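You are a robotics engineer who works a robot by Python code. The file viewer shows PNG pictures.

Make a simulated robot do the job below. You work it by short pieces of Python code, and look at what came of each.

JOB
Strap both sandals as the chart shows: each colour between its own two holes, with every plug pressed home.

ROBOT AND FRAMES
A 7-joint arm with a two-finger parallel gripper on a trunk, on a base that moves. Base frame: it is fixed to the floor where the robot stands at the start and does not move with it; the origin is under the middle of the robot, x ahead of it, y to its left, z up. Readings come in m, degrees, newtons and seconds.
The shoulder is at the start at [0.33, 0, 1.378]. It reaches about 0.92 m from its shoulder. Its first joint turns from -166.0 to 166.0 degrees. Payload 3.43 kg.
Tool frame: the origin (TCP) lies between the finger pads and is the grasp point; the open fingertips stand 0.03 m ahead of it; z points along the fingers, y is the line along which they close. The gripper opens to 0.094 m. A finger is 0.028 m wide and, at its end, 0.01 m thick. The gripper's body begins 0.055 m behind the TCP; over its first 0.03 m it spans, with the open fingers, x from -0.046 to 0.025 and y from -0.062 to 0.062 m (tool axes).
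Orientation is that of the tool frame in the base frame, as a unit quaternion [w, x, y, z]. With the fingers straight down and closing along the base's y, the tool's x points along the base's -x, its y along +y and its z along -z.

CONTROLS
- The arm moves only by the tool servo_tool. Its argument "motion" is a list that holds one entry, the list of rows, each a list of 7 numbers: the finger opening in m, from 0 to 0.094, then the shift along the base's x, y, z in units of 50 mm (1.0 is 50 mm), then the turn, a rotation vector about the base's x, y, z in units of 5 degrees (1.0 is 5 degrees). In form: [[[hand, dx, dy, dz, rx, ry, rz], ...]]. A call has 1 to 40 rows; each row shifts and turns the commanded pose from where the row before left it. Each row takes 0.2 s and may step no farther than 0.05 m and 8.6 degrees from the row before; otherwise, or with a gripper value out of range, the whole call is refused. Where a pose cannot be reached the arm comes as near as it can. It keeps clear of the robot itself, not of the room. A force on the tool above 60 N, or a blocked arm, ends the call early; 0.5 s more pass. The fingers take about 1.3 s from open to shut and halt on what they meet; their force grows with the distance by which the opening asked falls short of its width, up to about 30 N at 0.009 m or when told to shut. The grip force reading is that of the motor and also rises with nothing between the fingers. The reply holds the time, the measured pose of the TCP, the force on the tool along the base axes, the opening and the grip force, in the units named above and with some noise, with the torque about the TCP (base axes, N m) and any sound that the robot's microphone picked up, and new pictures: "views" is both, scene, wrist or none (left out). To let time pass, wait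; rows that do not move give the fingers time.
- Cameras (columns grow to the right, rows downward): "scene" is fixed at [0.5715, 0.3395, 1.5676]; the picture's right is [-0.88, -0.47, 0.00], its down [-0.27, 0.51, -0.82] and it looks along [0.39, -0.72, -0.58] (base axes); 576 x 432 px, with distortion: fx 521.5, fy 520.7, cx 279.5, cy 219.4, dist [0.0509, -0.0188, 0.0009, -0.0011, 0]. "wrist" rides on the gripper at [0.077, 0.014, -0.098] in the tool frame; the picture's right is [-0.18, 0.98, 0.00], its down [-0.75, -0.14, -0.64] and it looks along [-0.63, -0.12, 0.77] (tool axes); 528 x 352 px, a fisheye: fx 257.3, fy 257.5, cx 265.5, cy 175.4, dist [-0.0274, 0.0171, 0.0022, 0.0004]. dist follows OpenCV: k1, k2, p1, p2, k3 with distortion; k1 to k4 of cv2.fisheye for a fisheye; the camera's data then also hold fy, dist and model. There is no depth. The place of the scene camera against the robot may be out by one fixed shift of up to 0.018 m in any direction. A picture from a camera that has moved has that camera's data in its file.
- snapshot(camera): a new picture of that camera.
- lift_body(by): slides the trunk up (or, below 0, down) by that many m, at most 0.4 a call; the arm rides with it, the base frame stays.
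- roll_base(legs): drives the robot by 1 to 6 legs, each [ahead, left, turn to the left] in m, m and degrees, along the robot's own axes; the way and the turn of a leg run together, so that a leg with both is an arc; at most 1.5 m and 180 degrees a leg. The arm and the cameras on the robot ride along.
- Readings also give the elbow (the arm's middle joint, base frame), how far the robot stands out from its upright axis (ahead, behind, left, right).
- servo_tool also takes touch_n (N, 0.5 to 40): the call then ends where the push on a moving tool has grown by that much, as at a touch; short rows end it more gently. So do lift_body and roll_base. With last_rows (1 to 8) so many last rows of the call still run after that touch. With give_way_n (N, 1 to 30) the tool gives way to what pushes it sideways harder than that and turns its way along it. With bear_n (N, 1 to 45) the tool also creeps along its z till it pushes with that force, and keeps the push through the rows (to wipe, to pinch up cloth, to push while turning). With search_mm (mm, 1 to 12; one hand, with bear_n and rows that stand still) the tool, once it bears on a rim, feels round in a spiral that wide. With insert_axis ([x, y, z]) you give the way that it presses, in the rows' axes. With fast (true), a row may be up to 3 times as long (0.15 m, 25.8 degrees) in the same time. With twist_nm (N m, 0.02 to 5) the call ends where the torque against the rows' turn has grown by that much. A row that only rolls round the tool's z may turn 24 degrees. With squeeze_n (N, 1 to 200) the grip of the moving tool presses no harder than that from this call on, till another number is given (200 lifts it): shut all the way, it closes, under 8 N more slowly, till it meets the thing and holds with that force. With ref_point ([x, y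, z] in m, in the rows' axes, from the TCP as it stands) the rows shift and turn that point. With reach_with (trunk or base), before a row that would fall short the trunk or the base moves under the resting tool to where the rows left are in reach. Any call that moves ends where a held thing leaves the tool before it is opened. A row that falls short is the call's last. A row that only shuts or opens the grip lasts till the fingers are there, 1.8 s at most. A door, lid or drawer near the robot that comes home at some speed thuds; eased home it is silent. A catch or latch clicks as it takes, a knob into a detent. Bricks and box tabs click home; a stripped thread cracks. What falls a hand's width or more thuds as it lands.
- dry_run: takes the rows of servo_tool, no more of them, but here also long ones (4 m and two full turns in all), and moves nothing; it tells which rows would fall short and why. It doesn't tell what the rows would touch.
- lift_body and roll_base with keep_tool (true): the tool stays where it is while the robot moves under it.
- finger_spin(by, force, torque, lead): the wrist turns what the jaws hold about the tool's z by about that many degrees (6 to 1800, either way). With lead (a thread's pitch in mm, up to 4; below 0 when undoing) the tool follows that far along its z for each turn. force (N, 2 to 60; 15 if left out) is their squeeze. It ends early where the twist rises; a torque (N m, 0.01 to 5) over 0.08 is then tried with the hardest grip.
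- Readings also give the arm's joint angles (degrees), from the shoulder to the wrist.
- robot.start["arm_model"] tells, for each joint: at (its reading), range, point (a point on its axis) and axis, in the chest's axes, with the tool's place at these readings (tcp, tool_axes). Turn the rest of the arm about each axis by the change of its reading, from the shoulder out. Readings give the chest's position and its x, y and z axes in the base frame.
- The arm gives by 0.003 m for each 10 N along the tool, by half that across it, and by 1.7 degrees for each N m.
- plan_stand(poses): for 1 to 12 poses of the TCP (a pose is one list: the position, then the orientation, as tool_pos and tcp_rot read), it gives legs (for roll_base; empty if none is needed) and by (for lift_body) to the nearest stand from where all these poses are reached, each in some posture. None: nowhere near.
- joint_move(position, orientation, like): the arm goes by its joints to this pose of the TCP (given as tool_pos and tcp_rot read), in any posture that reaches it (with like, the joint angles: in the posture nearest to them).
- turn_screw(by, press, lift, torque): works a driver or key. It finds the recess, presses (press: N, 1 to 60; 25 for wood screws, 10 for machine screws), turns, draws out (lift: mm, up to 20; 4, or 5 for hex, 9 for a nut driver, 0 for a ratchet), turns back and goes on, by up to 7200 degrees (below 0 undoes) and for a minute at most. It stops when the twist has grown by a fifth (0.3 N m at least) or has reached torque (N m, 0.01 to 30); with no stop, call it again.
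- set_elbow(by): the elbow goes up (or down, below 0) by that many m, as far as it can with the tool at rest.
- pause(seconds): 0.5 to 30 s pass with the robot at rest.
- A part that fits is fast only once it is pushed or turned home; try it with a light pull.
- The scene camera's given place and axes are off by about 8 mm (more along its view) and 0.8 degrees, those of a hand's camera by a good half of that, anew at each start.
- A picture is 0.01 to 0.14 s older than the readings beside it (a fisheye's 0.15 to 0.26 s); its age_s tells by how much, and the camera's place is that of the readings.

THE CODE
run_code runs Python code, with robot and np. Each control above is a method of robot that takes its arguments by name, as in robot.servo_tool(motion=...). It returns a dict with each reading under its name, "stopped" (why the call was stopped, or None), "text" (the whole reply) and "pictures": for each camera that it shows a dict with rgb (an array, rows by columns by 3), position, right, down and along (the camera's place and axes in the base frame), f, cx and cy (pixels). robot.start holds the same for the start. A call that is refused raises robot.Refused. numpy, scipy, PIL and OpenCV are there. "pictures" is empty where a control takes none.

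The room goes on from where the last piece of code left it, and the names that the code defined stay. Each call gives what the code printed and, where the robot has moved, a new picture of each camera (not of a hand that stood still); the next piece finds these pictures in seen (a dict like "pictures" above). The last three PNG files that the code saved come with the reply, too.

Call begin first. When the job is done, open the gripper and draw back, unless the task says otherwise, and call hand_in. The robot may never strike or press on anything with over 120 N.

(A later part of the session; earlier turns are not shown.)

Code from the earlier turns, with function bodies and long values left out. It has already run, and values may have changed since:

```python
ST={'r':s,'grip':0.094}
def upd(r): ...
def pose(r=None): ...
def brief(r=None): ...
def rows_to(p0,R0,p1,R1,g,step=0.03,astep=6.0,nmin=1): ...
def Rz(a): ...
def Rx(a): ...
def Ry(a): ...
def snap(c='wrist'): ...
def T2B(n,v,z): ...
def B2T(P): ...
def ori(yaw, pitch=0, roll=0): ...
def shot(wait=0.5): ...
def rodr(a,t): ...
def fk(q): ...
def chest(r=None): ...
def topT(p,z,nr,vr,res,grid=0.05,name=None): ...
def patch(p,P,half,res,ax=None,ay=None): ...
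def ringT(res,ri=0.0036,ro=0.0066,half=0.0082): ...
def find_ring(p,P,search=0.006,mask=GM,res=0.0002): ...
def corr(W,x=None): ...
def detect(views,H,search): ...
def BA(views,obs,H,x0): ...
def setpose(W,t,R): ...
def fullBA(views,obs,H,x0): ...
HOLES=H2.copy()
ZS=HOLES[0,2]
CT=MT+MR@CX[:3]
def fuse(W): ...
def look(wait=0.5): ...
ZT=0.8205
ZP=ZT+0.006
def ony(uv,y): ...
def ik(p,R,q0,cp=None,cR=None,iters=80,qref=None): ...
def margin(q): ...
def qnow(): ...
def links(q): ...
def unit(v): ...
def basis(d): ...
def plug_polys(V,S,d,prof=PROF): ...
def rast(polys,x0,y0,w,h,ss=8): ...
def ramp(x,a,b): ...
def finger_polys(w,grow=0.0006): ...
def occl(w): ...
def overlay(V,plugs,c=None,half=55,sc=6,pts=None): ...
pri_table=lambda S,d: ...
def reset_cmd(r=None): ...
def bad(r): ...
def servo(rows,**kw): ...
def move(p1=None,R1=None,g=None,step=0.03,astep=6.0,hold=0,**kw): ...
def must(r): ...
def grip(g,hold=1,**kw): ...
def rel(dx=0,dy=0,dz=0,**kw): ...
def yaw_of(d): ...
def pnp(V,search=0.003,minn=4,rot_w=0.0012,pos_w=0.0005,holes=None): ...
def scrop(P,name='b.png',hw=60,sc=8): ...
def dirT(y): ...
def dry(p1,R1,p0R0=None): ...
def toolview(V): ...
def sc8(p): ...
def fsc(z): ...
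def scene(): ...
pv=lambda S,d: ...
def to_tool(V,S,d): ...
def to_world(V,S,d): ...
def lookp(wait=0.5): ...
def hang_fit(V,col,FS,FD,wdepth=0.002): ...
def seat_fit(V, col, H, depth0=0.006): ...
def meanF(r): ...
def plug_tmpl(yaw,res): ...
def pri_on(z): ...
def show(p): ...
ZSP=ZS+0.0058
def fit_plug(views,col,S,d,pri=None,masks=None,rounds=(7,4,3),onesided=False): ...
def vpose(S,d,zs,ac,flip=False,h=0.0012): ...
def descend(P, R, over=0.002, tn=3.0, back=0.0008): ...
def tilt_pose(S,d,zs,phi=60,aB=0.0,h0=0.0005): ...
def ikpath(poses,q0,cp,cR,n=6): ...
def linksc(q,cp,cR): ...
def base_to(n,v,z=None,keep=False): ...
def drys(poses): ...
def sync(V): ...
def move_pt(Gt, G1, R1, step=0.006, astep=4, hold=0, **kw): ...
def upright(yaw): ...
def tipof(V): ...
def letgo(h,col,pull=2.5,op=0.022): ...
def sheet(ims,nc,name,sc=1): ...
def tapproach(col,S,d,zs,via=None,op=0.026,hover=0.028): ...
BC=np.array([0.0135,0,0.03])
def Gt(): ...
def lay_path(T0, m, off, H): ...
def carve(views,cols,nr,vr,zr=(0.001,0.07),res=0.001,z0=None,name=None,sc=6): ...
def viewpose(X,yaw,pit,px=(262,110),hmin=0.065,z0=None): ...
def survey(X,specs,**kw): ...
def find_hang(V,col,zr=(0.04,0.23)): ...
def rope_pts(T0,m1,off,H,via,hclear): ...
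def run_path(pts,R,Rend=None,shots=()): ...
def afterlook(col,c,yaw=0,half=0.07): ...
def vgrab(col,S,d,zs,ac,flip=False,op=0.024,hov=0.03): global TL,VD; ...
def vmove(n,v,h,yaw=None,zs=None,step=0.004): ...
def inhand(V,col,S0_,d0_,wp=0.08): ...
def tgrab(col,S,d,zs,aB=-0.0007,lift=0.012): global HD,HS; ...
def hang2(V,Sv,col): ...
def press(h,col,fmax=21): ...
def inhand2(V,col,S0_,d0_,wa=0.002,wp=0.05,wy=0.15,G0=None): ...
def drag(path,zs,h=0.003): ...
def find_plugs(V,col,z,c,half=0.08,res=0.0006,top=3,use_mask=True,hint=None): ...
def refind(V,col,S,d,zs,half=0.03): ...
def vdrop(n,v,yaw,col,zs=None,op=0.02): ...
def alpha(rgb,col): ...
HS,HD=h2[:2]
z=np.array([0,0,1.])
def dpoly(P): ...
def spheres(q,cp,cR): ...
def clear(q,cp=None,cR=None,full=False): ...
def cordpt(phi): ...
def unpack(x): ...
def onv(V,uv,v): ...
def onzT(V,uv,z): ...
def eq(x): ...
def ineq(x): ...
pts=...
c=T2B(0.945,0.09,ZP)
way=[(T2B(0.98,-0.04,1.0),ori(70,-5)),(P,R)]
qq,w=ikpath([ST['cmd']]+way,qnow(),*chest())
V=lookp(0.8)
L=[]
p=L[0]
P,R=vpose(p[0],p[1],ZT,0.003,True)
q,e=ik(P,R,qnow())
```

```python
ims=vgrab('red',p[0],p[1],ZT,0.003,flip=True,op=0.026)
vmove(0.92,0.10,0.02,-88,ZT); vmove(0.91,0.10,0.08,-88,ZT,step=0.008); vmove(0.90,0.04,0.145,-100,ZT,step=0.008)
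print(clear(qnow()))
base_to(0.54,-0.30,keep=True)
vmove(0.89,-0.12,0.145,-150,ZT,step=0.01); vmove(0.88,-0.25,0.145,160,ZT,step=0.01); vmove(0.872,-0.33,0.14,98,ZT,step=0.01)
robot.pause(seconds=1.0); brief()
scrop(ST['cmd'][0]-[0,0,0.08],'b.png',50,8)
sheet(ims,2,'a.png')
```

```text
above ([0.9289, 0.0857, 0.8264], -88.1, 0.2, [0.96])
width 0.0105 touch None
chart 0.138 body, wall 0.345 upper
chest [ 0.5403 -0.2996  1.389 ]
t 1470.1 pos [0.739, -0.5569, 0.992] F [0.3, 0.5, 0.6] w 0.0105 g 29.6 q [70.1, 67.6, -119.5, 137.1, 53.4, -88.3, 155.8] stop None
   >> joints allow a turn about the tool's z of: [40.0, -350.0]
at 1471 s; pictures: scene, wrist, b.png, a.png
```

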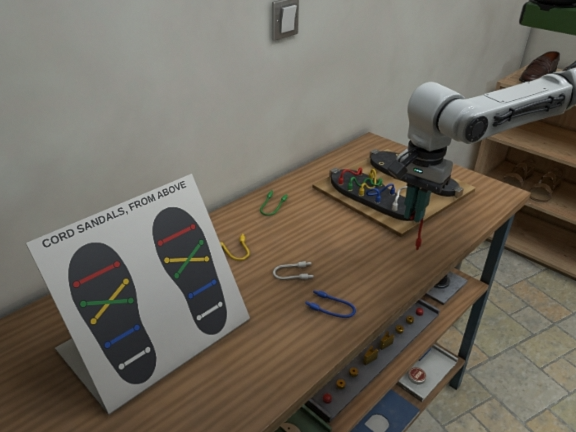

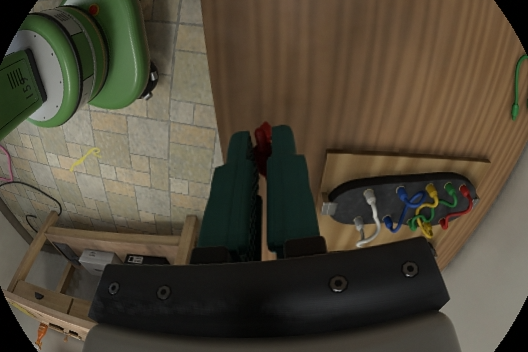

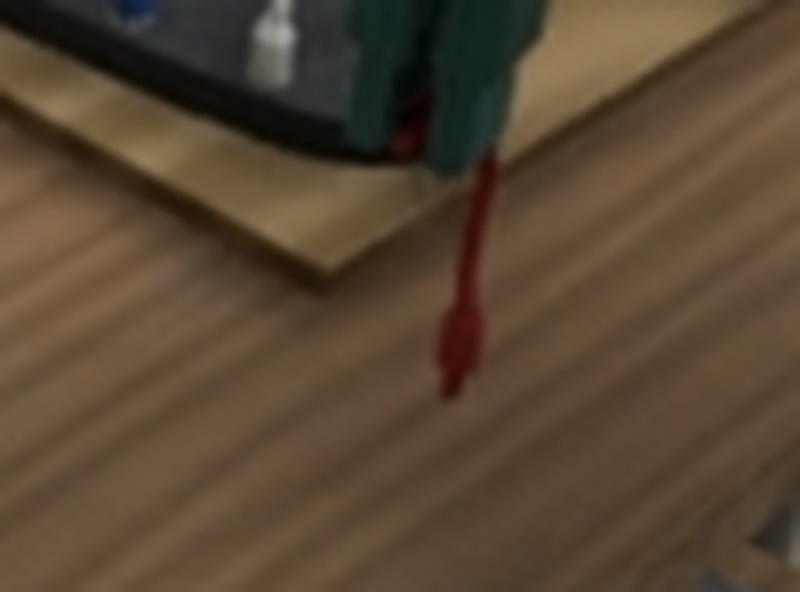

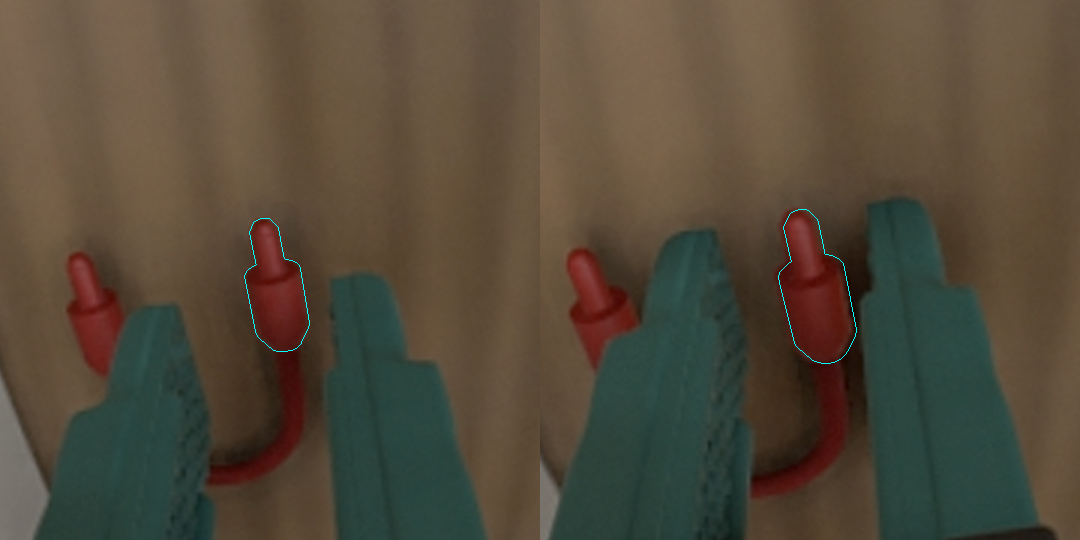

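```python
Vs=look(0.5); Sv=scene()
im0=topT(Vs,0.0,(-0.3,1.0),(-1.7,0.0),0.002,0.1)
for (n,v,h) in [(0.872,-0.33,0.10),(0.871,-0.322,0.088),(0.870,-0.305,0.075),(0.868,-0.285,0.055),(0.866,-0.26,0.03),(0.864,-0.235,0.008),(0.862,-0.215,0.003)]: vmove(n,v,h,98,ZT,step=0.005)
p,ims=vdrop(0.861,-0.21,98,'red',ZT,op=0.022)
sheet([im0],1,'b.png'); sheet(ims,1,'a.png')
```

```text
laid ([0.8623, -0.1914, 0.8264], 104.0, 0.0, [0.94])
at 1488 s; pictures: scene, wrist, b.png, a.png
```

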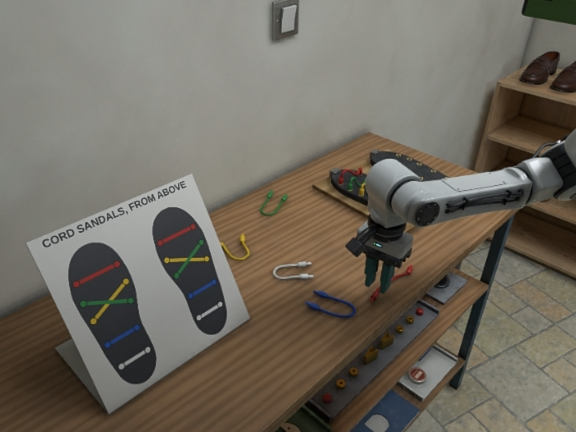

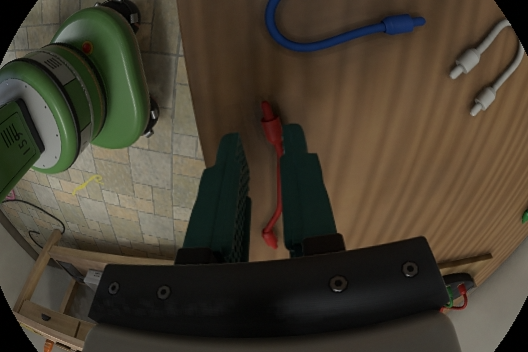

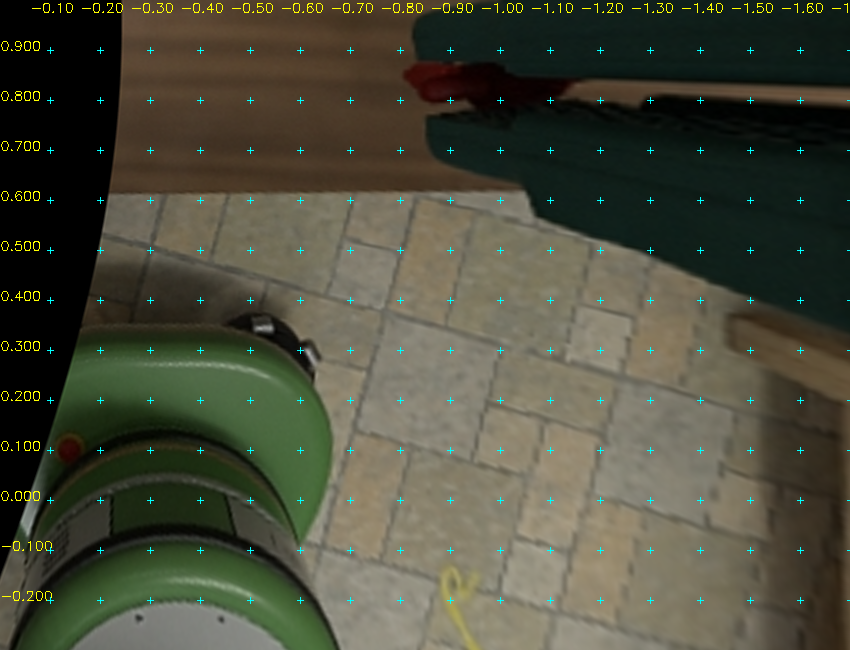

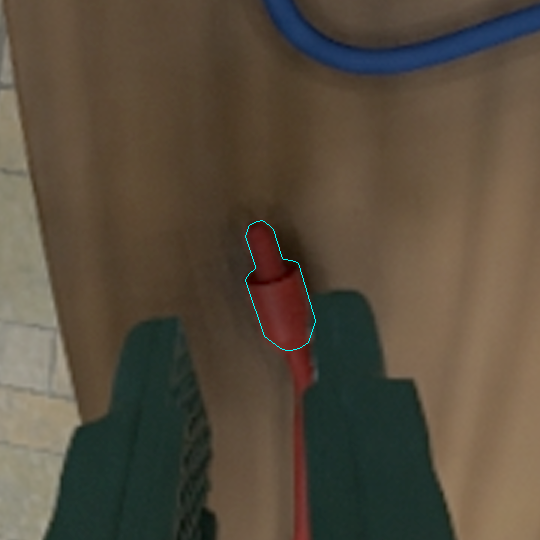

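```python
must(rel(dz=0.05,step=0.012)); base_to(0.58,-0.33,keep=True); print(np.degrees(qnow()).round(0))
p,ims=tapproach('red',p[0],p[1],ZT)
ims+=tgrab('red',p[0],p[1],ZT)
sheet(ims,3,'a.png')
```

```text
chest [ 0.5804 -0.33    1.4047]
[  63.   36. -125.  129.   30. -104.  158.]
[[0.614, -0.544, 1.101], [0.893, -0.367, 1.08], [0.915, -0.395, 1.026]]
t 1496.2 pos [0.7673, -0.4669, 0.8754] F [-0.2, -0.6, 0.1] w 0.0266 g 0.1 q [88.9, 35.3, -119.7, 104.1, 90.0, -70.8, 96.0] stop None
   >> joints allow a turn about the tool's z of: [70.0, -260.0]
([0.8624, -0.192, 0.8264], 104.1, -0.3, [0.93]) 0
touch dz 0.0005086570489101216
before grip ([0.8622, -0.1924, 0.8258], 104.5, -2.9, [0.96]) along err -0.6 side -0.1 hA 0.2
width 0.0109 [-0.1, -0.1, -1.2]
in hand [-0.003   0.      0.0381] [0.5021 0.     0.8648] (array([-0.0033, -0.0003,  0.0387]), array([ 0.4537, -0.0221,  0.8909]), [0.8]) pitch 27.0 0.0108
at 1504 s; pictures: scene, wrist, a.png
```

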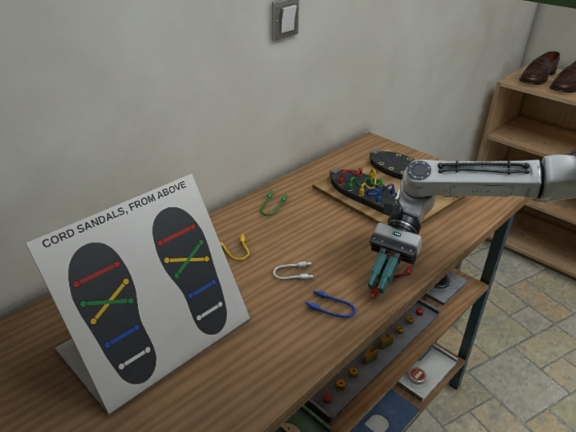

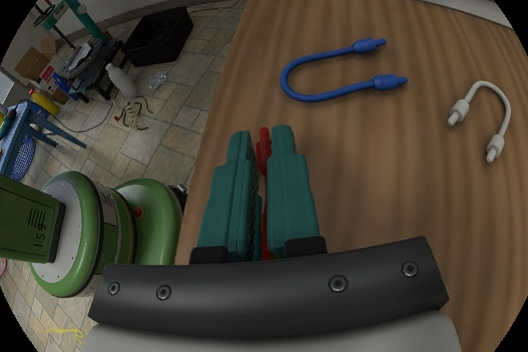

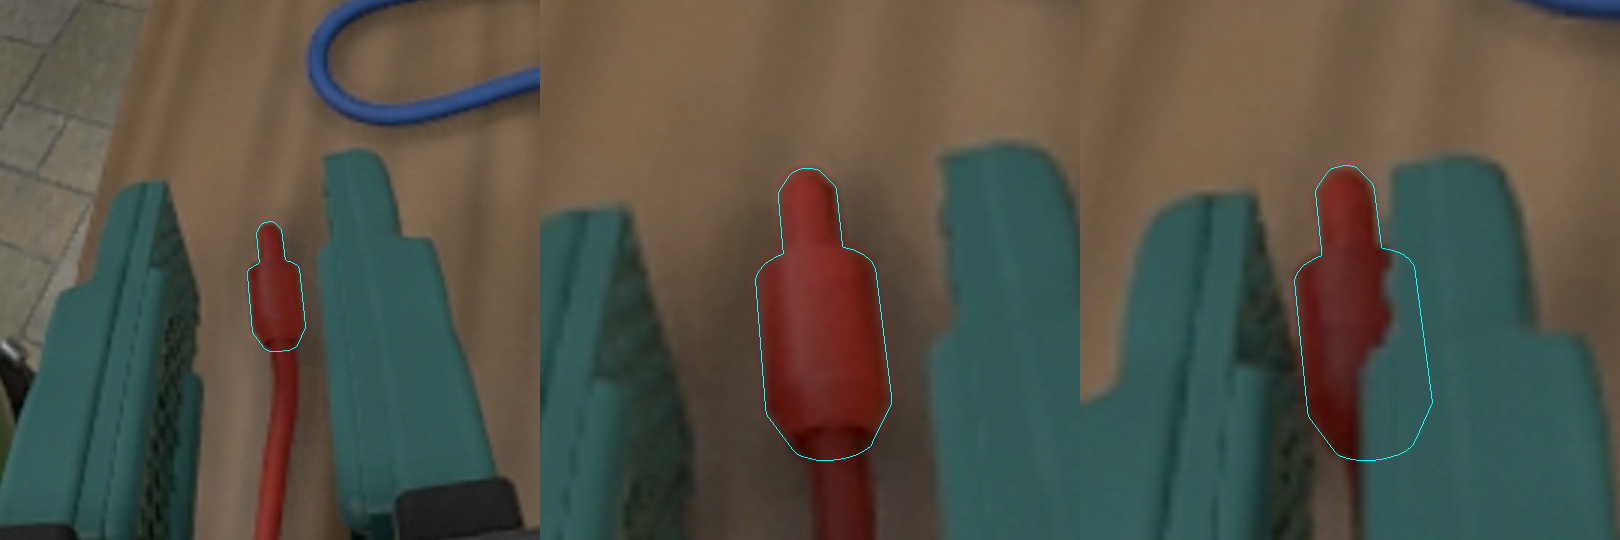

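```python
def carry_right(col,hz,chn,chv,over):
    G=ST['cmd'][0]+ST['cmd'][1]@Gt(); g=B2T(G)
    way=[(T2B(g[0]+0.02,g[1]-0.04,ZT+0.09),ori(-70,-50)),(T2B(0.93,-0.27,ZS+hz),ori(-50,-20)),(T2B(0.99,-0.30,ZS+hz),upright(0)),(T2B(1.0,-0.36,ZS+hz),upright(50)),(T2B(1.0,-0.42,ZS+hz),upright(80))]
    t=drys([(g_-R@Gt(),R) for g_,R in way]); print(t)
    if 'every row is in reach' not in t: raise RuntimeError('dry')
    for g_,R in way: must(move_pt(Gt(),g_,R,step=0.012,astep=5))
    base_to(chn,chv,keep=False)
    must(move_pt(Gt(),over,upright(80),step=0.01,astep=4,hold=2)); robot.pause(seconds=3.0); brief(); print(links(qnow()).round(2).tolist())
carry_right('red',0.18,0.74,-0.57,T2B(1.10,-0.655,ZS+0.11))
V=lookp(0.8); sync(V); print(V['npnp'])
f,off=hang2(V,scene(),'red'); print(B2T(off))
sheet([overlay(V,[f[:2]],half=90,sc=3)],1,'a.png'); scrop(f[0]+[0,0,0.02],'b.png',50,8)
```

```text
every row is in reach
chest [ 0.7384 -0.5718  1.4036]
t 1522.3 pos [0.852, -0.9674, 0.9823] F [0.2, 0.2, -1.1] w 0.0108 g 30.0 q [73.3, 93.8, -132.6, 122.6, 94.0, -28.6, -45.0] stop None
   >> mean force: [-0.05, -0.13, -0.1] | joints allow a turn about the tool's z of: [250.0, -120.0]
[[0.87, -0.92, 1.4], [1.04, -0.73, 1.18], [1.08, -0.78, 1.16]]
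6
scene score [0.619 0.003]
[ 0.0113  0.017  -0.0863]
at 1526 s; pictures: scene, wrist, a.png, b.png
```

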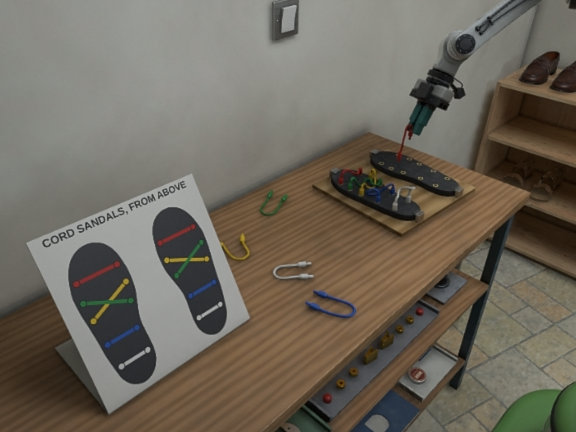

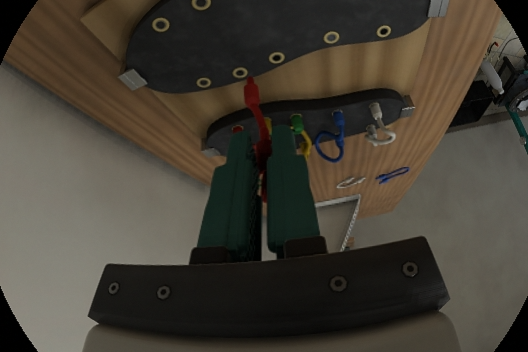

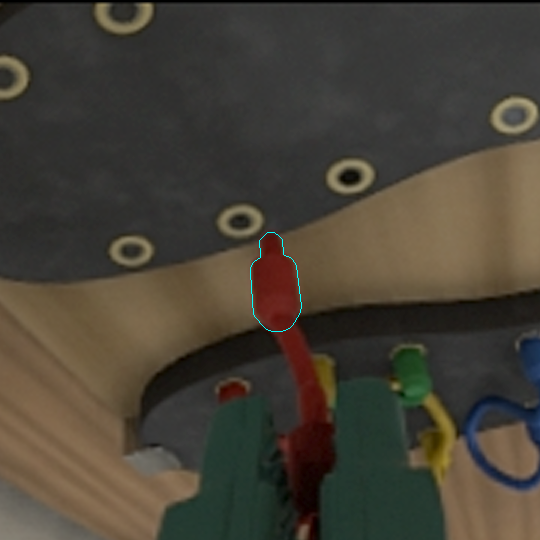

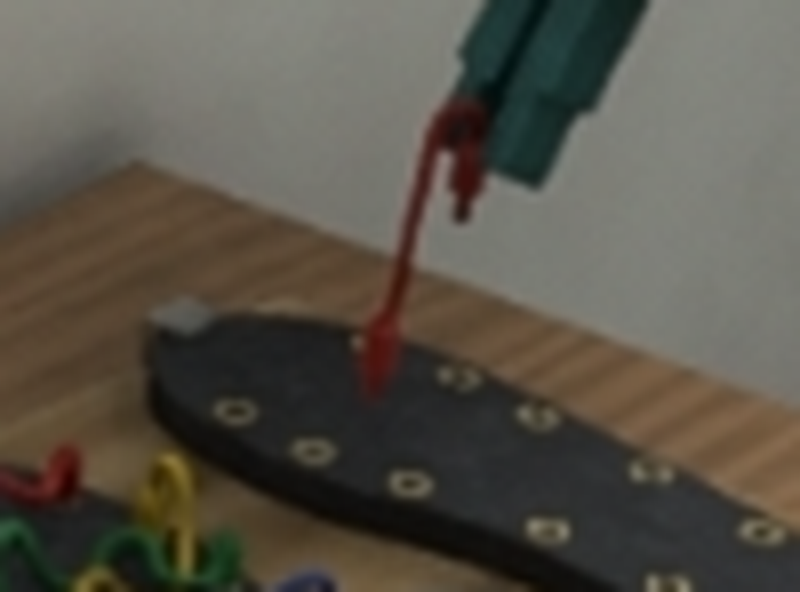

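```python
H=HOLES[14]; R=upright(80); Re=upright(90)
pts=rope_pts(T2B(1.103,-0.645,ZS),dirT(-88),off,H,[],0.044)
print([B2T(x-[0,0,ZS]).round(3).tolist() for x in pts])
t=drys([(g-R@Gt(),R) for g in pts]+[(H+[0,0,0.01]-Re@Gt(),Re)]); print(t)
ims=run_path(pts,R,Re,shots=(3,5,6,8)); brief()
sheet(ims,4,'a.png'); scrop(H,'b.png',50,8)
```

```text
[[1.091, -0.656, 0.106], [1.091, -0.656, 0.092], [1.092, -0.664, 0.085], [1.092, -0.676, 0.081], [1.093, -0.688, 0.072], [1.093, -0.698, 0.058], [1.093, -0.714, 0.044], [1.156, -0.705, 0.044], [1.156, -0.705, 0.036]]
every row is in reach
t 1545.7 pos [0.894, -1.0333, 0.9079] F [-0.3, -1.2, 0.3] w 0.0108 g 29.9 q [69.1, 76.9, -123.2, 92.8, 108.1, -47.8, -78.5] stop None
   >> mean force: [0.17, 0.3, 0.08]
at 1546 s; pictures: scene, wrist, a.png, b.png
```

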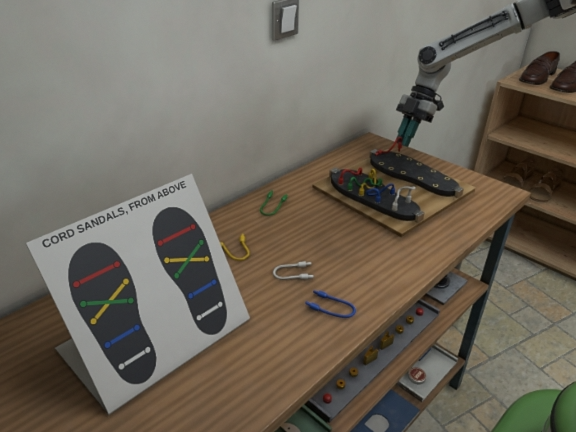

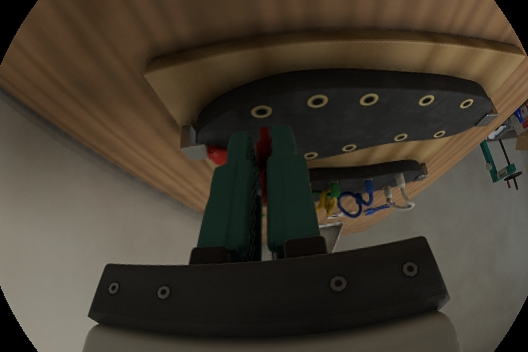

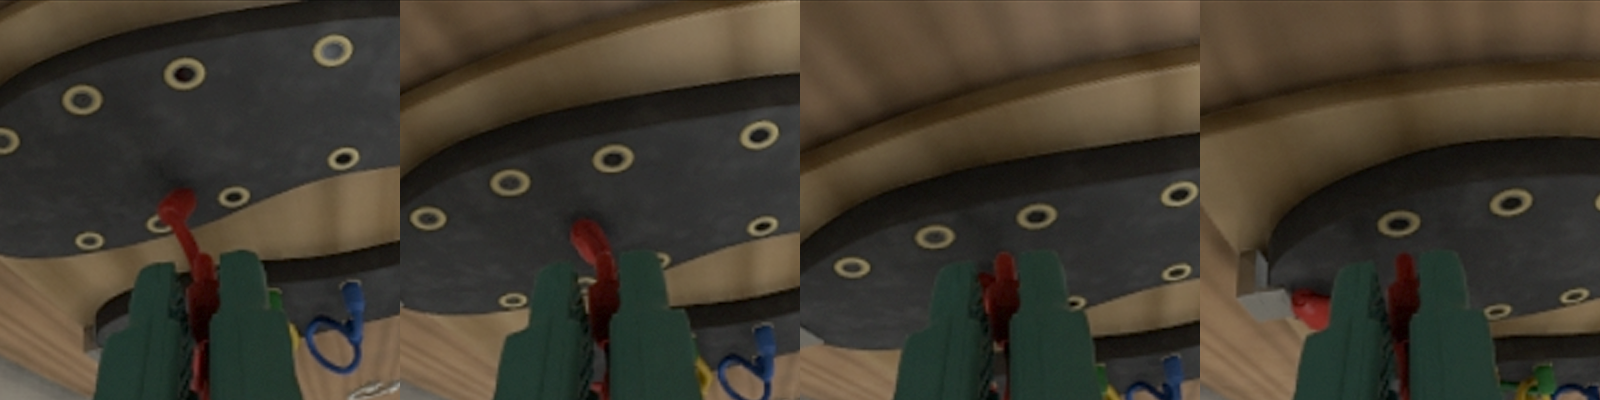

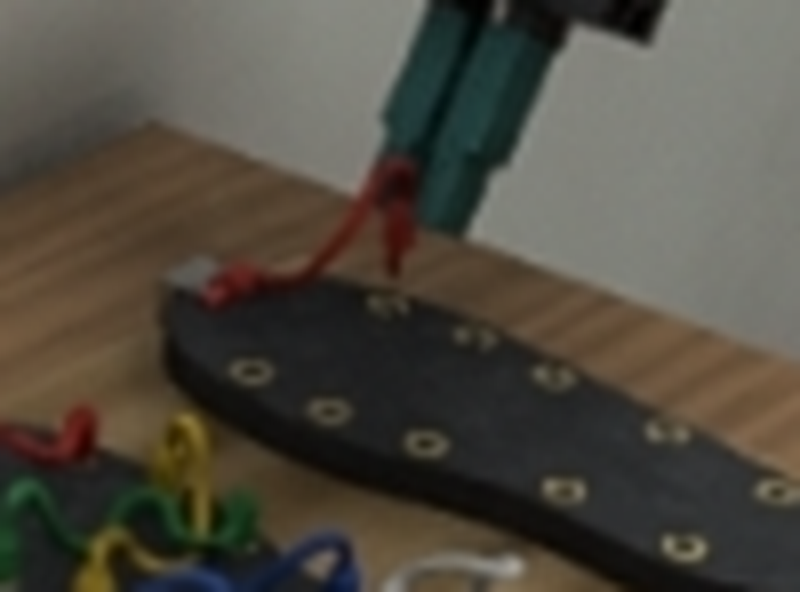

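```python
R=upright(115)
print(drys([(g-R@Gt(),R) for g in [T2B(1.15,-0.69,ZS+0.11),T2B(1.09,-0.67,ZS+0.11),H+[0,0,0.01]]]))
must(move_pt(Gt(),T2B(1.16,-0.685,ZS+0.075),upright(95),step=0.004,astep=3)); must(move_pt(Gt(),T2B(1.16,-0.68,ZS+0.115),upright(105),step=0.005,astep=3))
must(move_pt(Gt(),T2B(1.09,-0.67,ZS+0.112),R,step=0.005,astep=3,hold=2)); robot.pause(seconds=3.0)
V=lookp(0.8); sync(V); f,off=hang2(V,scene(),'red'); print(B2T(off))
pts=rope_pts(T2B(1.078,-0.652,ZS),dirT(-35),off,H,[],0.042)
print([B2T(x-[0,0,ZS]).round(3).tolist() for x in pts])
ims=run_path(pts,R,R,shots=(3,5,6,8)); brief()
sheet(ims,4,'a.png'); scrop(H,'b.png',50,8)
```

```text
every row is in reach
scene score [ 0.644 -0.003]
[-0.0005  0.0187 -0.0847]
[[1.074, -0.667, 0.105], [1.074, -0.667, 0.091], [1.08, -0.672, 0.084], [1.09, -0.679, 0.08], [1.1, -0.686, 0.071], [1.108, -0.691, 0.057], [1.121, -0.7, 0.043], [1.156, -0.705, 0.042], [1.156, -0.705, 0.036]]
t 1576.0 pos [0.9033, -1.0331, 0.9103] F [-0.1, -0.4, 0.5] w 0.0108 g 30.1 q [61.4, 75.5, -119.5, 83.3, 110.8, -62.7, -101.9] stop None
   >> mean force: [0.19, -0.26, 0.06]
at 1576 s; pictures: scene, wrist, a.png, b.png
```

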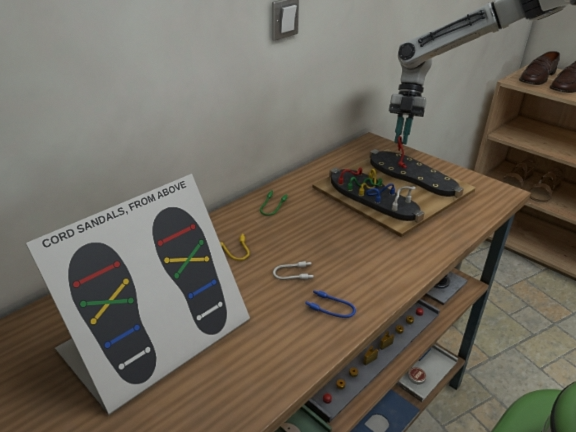

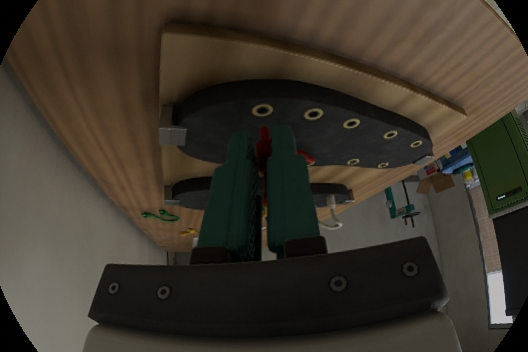

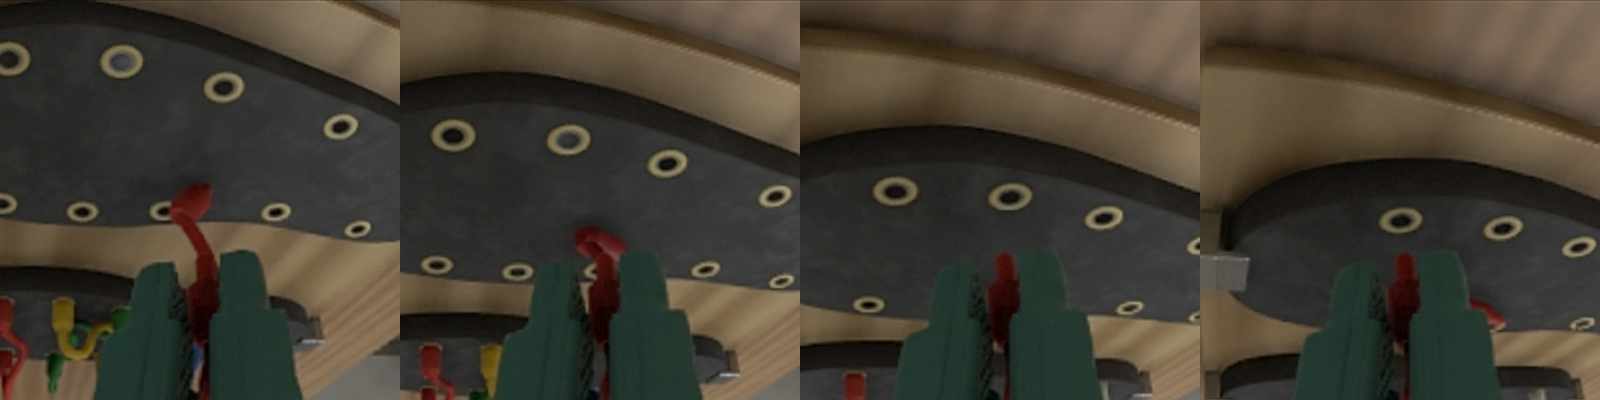

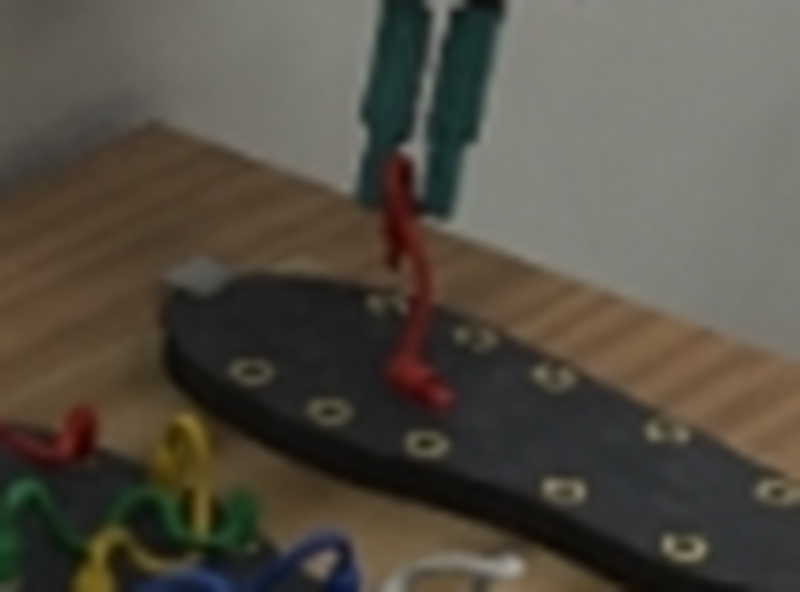

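```python
ok,ims=press(14,'red')
if ok:
    ims+=letgo(14,'red')
    must(rel(dz=0.03,step=0.01))
    V,L,im2=afterlook('red',T2B(1.11,-0.66,ZSP),yaw=45); sheet(im2,2,'b.png')
sheet(ims,3,'a.png')
```

```text
aligned [-0.4374  0.6888  0.3766] rings 3 axis [ 0.0021 -0.0001 -1.    ]
depth,Fz,Flat [(-1.4, 0.1, 0.3), (0.8, -0.4, 0.3), (1.4, 0.1, 0.3), (3.2, 1.5, 1.7), (3.5, 3.2, 2.4), (6.0, 2.8, 3.2), (5.5, 5.0, 2.7), (6.0, 6.1, 0.9), (7.0, 8.8, 0.9), (7.3, 10.6, 1.0), (8.8, 12.7, 1.4), (10.8, 10.0, 0.6), (11.8, 13.0, 1.2), (11.8, 16.8, 2.5), (11.8, 19.2, 2.3), (11.7, 22.0, 2.2)] offset [  0.4904   0.0175 -11.6908] w 0.0108 rim 0 ok True
pull -5.5 rise mm -0.14
seat gap mm -0.07 [0.91]
0.89 ([1.1047, -0.638, 0.8585], -166.8, 0.1, [0.94])
0.73 ([1.1551, -0.7056, 0.8585], 178.0, 0.9, [0.78])
at 1623 s; pictures: scene, wrist, b.png, a.png
```

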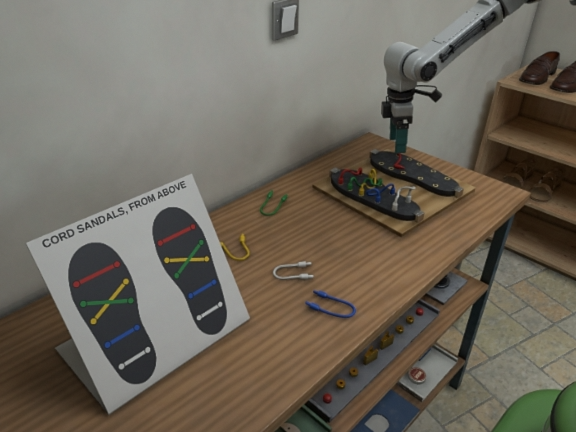

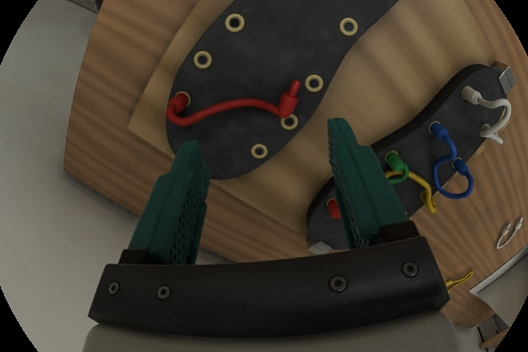

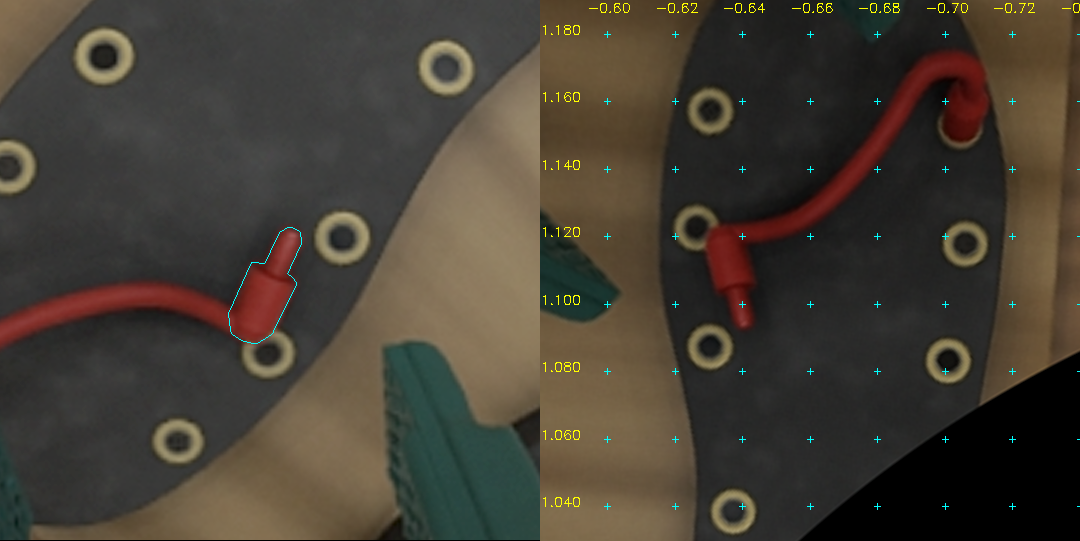

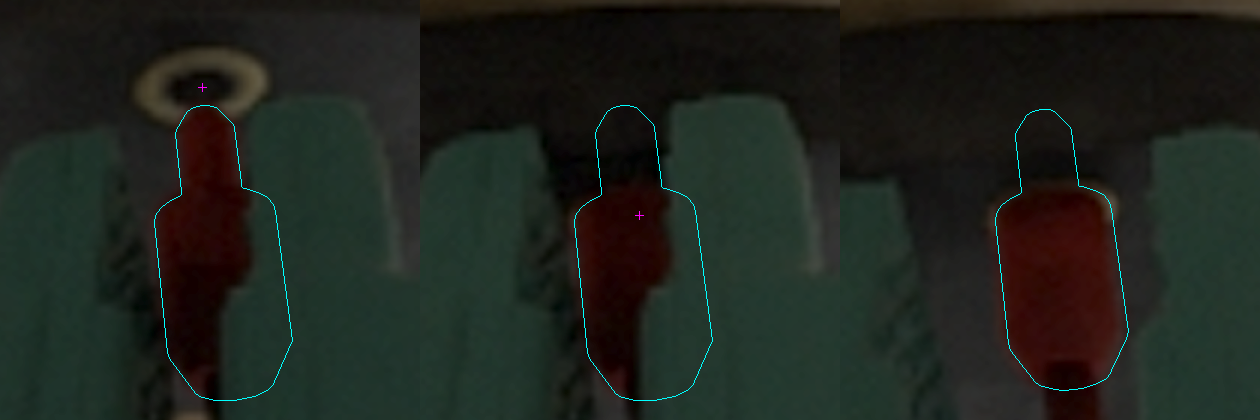

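```python
p=L[0]
ims=vgrab('red',p[0],p[1],ZS,-0.006,flip=True,op=0.024)
vmove(1.122,-0.636,0.006,-167); 
for n,v,y in [(1.115,-0.645,165),(1.108,-0.66,135),(1.103,-0.672,110),(1.102,-0.664,100)]: vmove(n,v,0.006,y)
p,im2=vdrop(1.102,-0.657,98,'red')
sheet(ims+im2,3,'a.png'); scrop(p[0],'b.png',50,8); brief()
```

```text
above ([1.1042, -0.6383, 0.8586], -167.7, 0.2, [0.93])
width 0.0107 touch None
laid ([1.1008, -0.6403, 0.8586], 99.0, 0.5, [0.93])
t 1646.1 pos [0.8651, -0.9256, 0.9181] F [0.9, -0.4, -0.2] w 0.0197 g 0.0 q [79.9, 49.2, -118.4, 119.9, 41.7, -90.9, 132.4] stop None
   >> mean force: [0.25, -0.06, 0.2]
at 1646 s; pictures: scene, wrist, a.png, b.png
```

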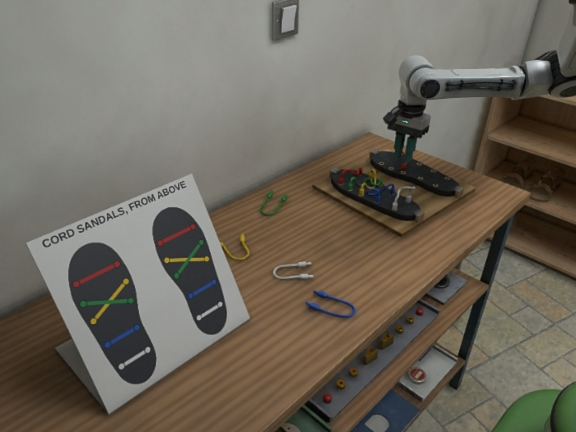

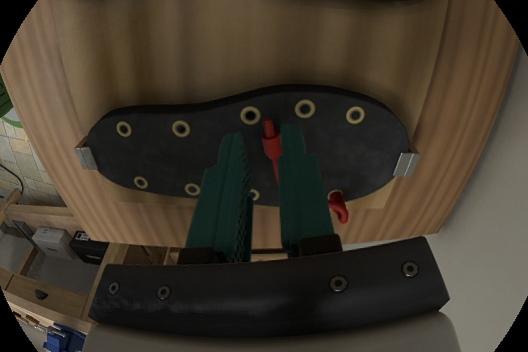

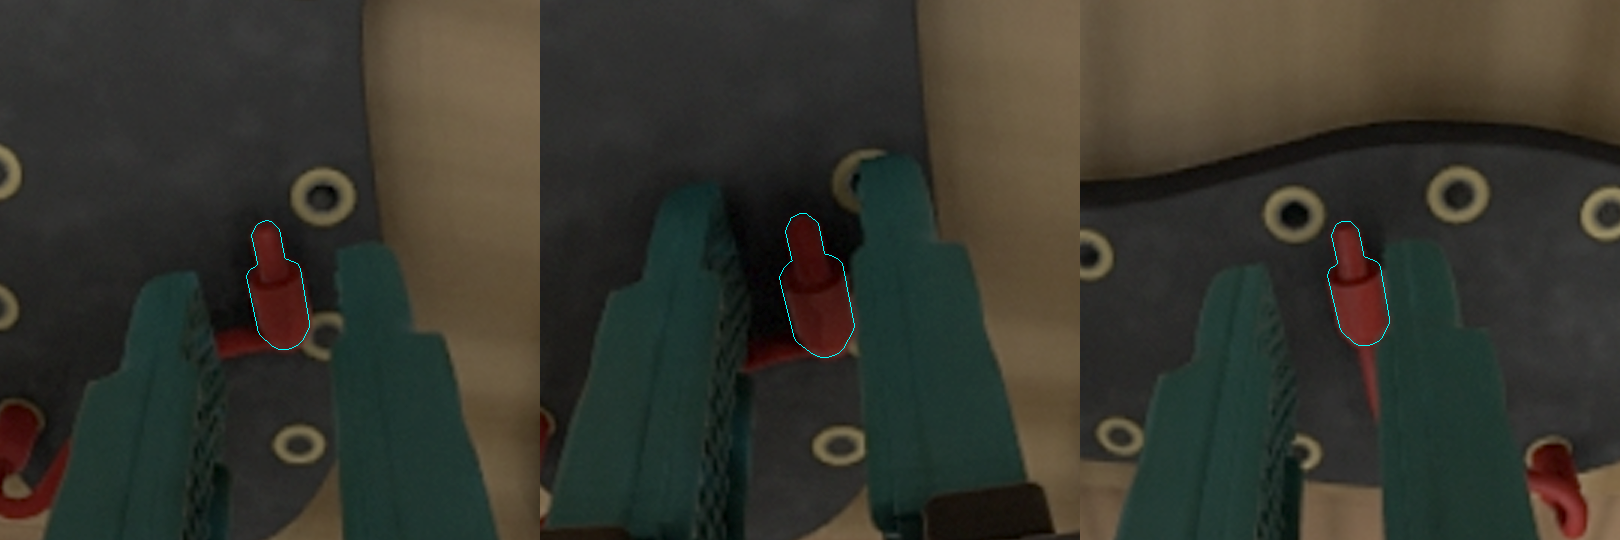

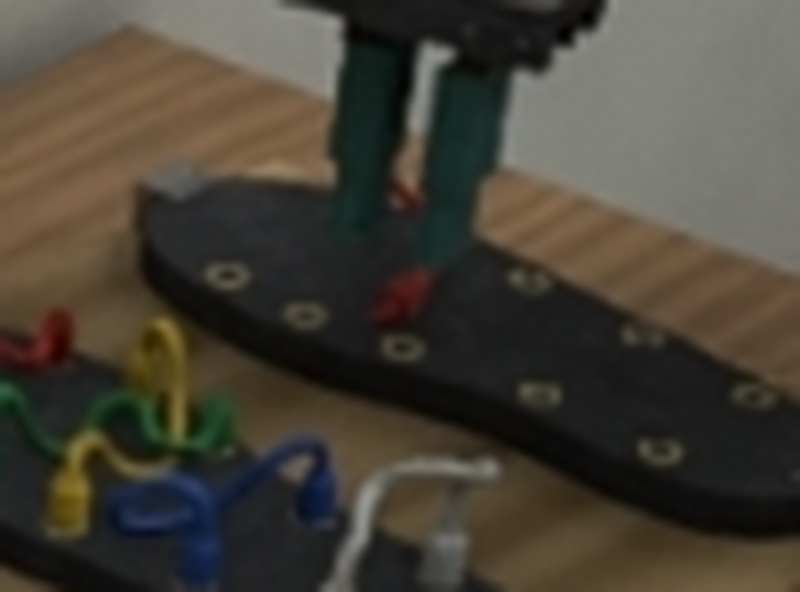

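```python
must(rel(dz=0.04,step=0.01))
p,ims=tapproach('red',p[0],p[1],ZS,op=0.022)
ims+=tgrab('red',p[0],p[1],ZS)
sheet(ims,3,'a.png')
H=HOLES[19]
for yw in (-90,-80,-70,-60):
    R=upright(yw); print(yw,drys([(H+[0,0,0.05]-R@Gt(),R),(H+[0,0,0.010]-R@Gt(),R)])[:250], 'cam',B2T(H+[0,0,0.012]-R@Gt()+R@CT-[0,0,ZS]).round(3))
```

```text
[[0.798, -0.824, 1.134], [1.128, -0.816, 1.115], [1.133, -0.848, 1.059]]
t 1652.4 pos [0.8598, -0.9674, 0.9095] F [0.8, 0.0, 0.1] w 0.0216 g 0.0 q [82.1, 42.0, -90.5, 83.1, 101.8, -91.9, 82.7] stop None
   >> joints allow a turn about the tool's z of: [90.0, -250.0]
([1.1002, -0.6403, 0.8586], 96.4, 0.0, [0.78]) 3
touch dz -0.0018319368544202908
before grip ([1.1034, -0.6415, 0.8588], 92.3, 1.0, [0.84]) along err -2.0 side -0.6 hA 0.1
before grip ([1.104, -0.642, 0.8582], 95.3, -1.8, [0.84]) along err -1.6 side -1.0 hA 0.9
width 0.0107 [0.1, 0.2, 0.4]
in hand [-0.0039  0.      0.0374] [0.4998 0.     0.8661] (array([-0.0039, -0.0001,  0.0378]), array([ 0.4857, -0.0068,  0.8741]), [0.65]) pitch 29.1 0.0106
-90 every row is in reach cam [ 1.175 -0.494  0.07 ]
-80 every row is in reach cam [ 1.151 -0.493  0.07 ]
-70 every row is in reach cam [ 1.127 -0.497  0.07 ]
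-60 every row is in reach cam [ 1.105 -0.505  0.07 ]
at 1662 s; pictures: scene, wrist, a.png
```

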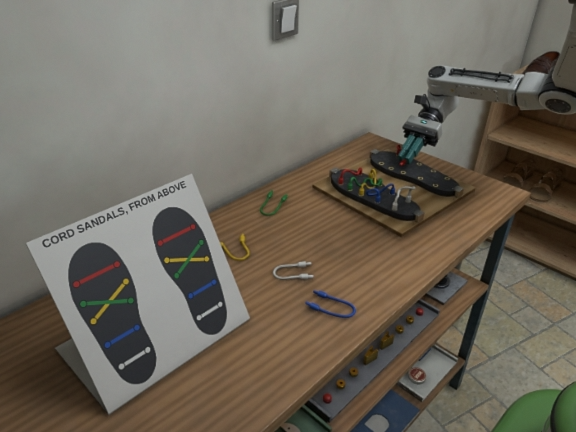

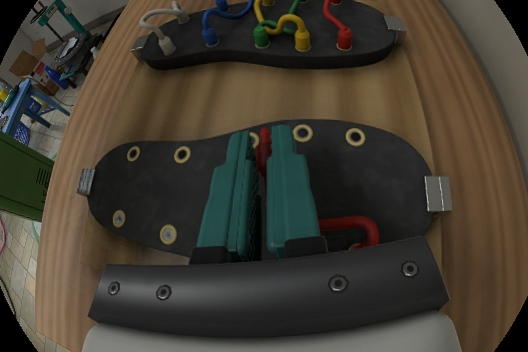

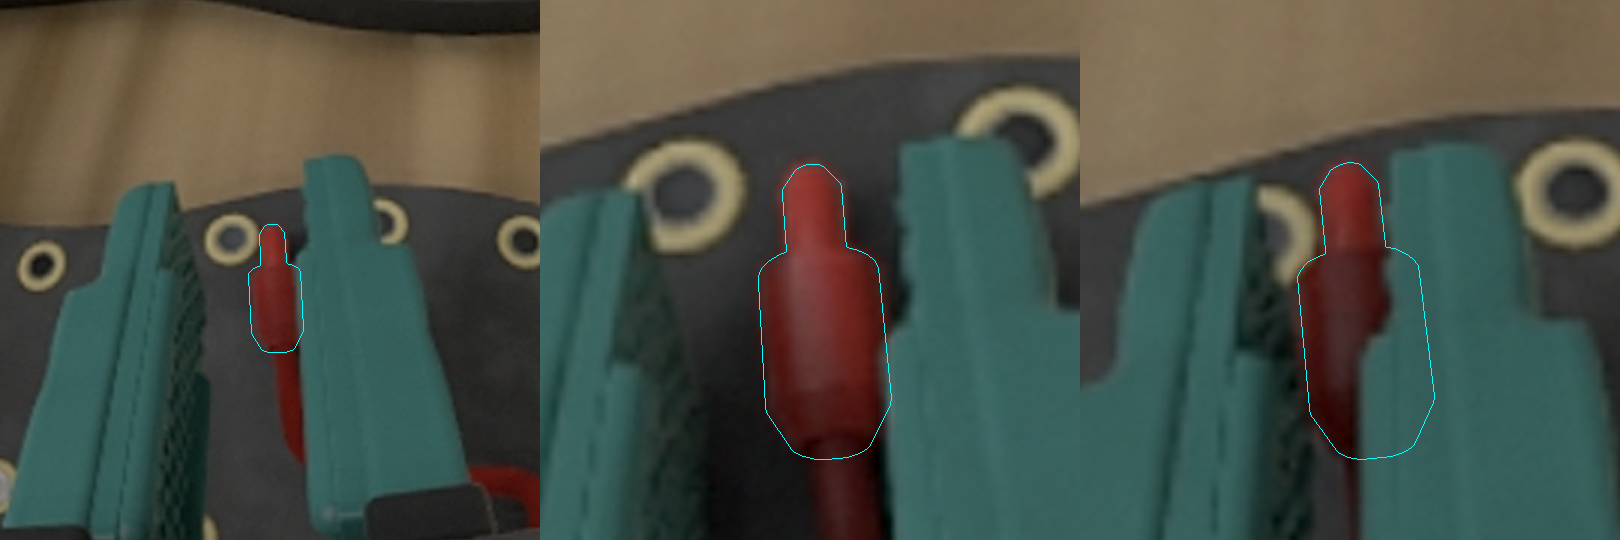

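```python
way=[(T2B(1.112,-0.658,ZS+0.032),ori(-88,-35)),(T2B(1.135,-0.652,ZS+0.040),ori(-90,0)),(T2B(1.152,-0.64,ZS+0.040),upright(-95)),(H+0.034*z,upright(-95))]
t=drys([(g-R@Gt(),R) for g,R in way]+[(H+0.01*z-way[-1][1]@Gt(),way[-1][1])]); print(t)
assert 'every row is in reach' in t
ims=[]
for g,R in way:
    must(move_pt(Gt(),g,R,step=0.003,astep=3,touch_n=6)); ims.append(overlay(look(),[],c=(262,130),half=90,sc=2))
brief()
V=lookp(); ims.append(overlay(V,[to_world(V,HS,HD)],half=30,sc=6,pts=[H]))
sheet(ims,3,'a.png'); scrop(T2B(1.15,-0.56,ZS+0.04),'b.png',60,7)
```

```text
every row is in reach
t 1673.1 pos [0.9332, -0.9193, 0.9059] F [0.2, -0.2, 0.0] w 0.0106 g 30.8 q [50.0, 46.4, -109.6, 100.0, 30.8, -109.9, 154.4] stop None
   >> mean force: [-0.22, -0.14, -0.31]
at 1674 s; pictures: scene, wrist, a.png, b.png
```

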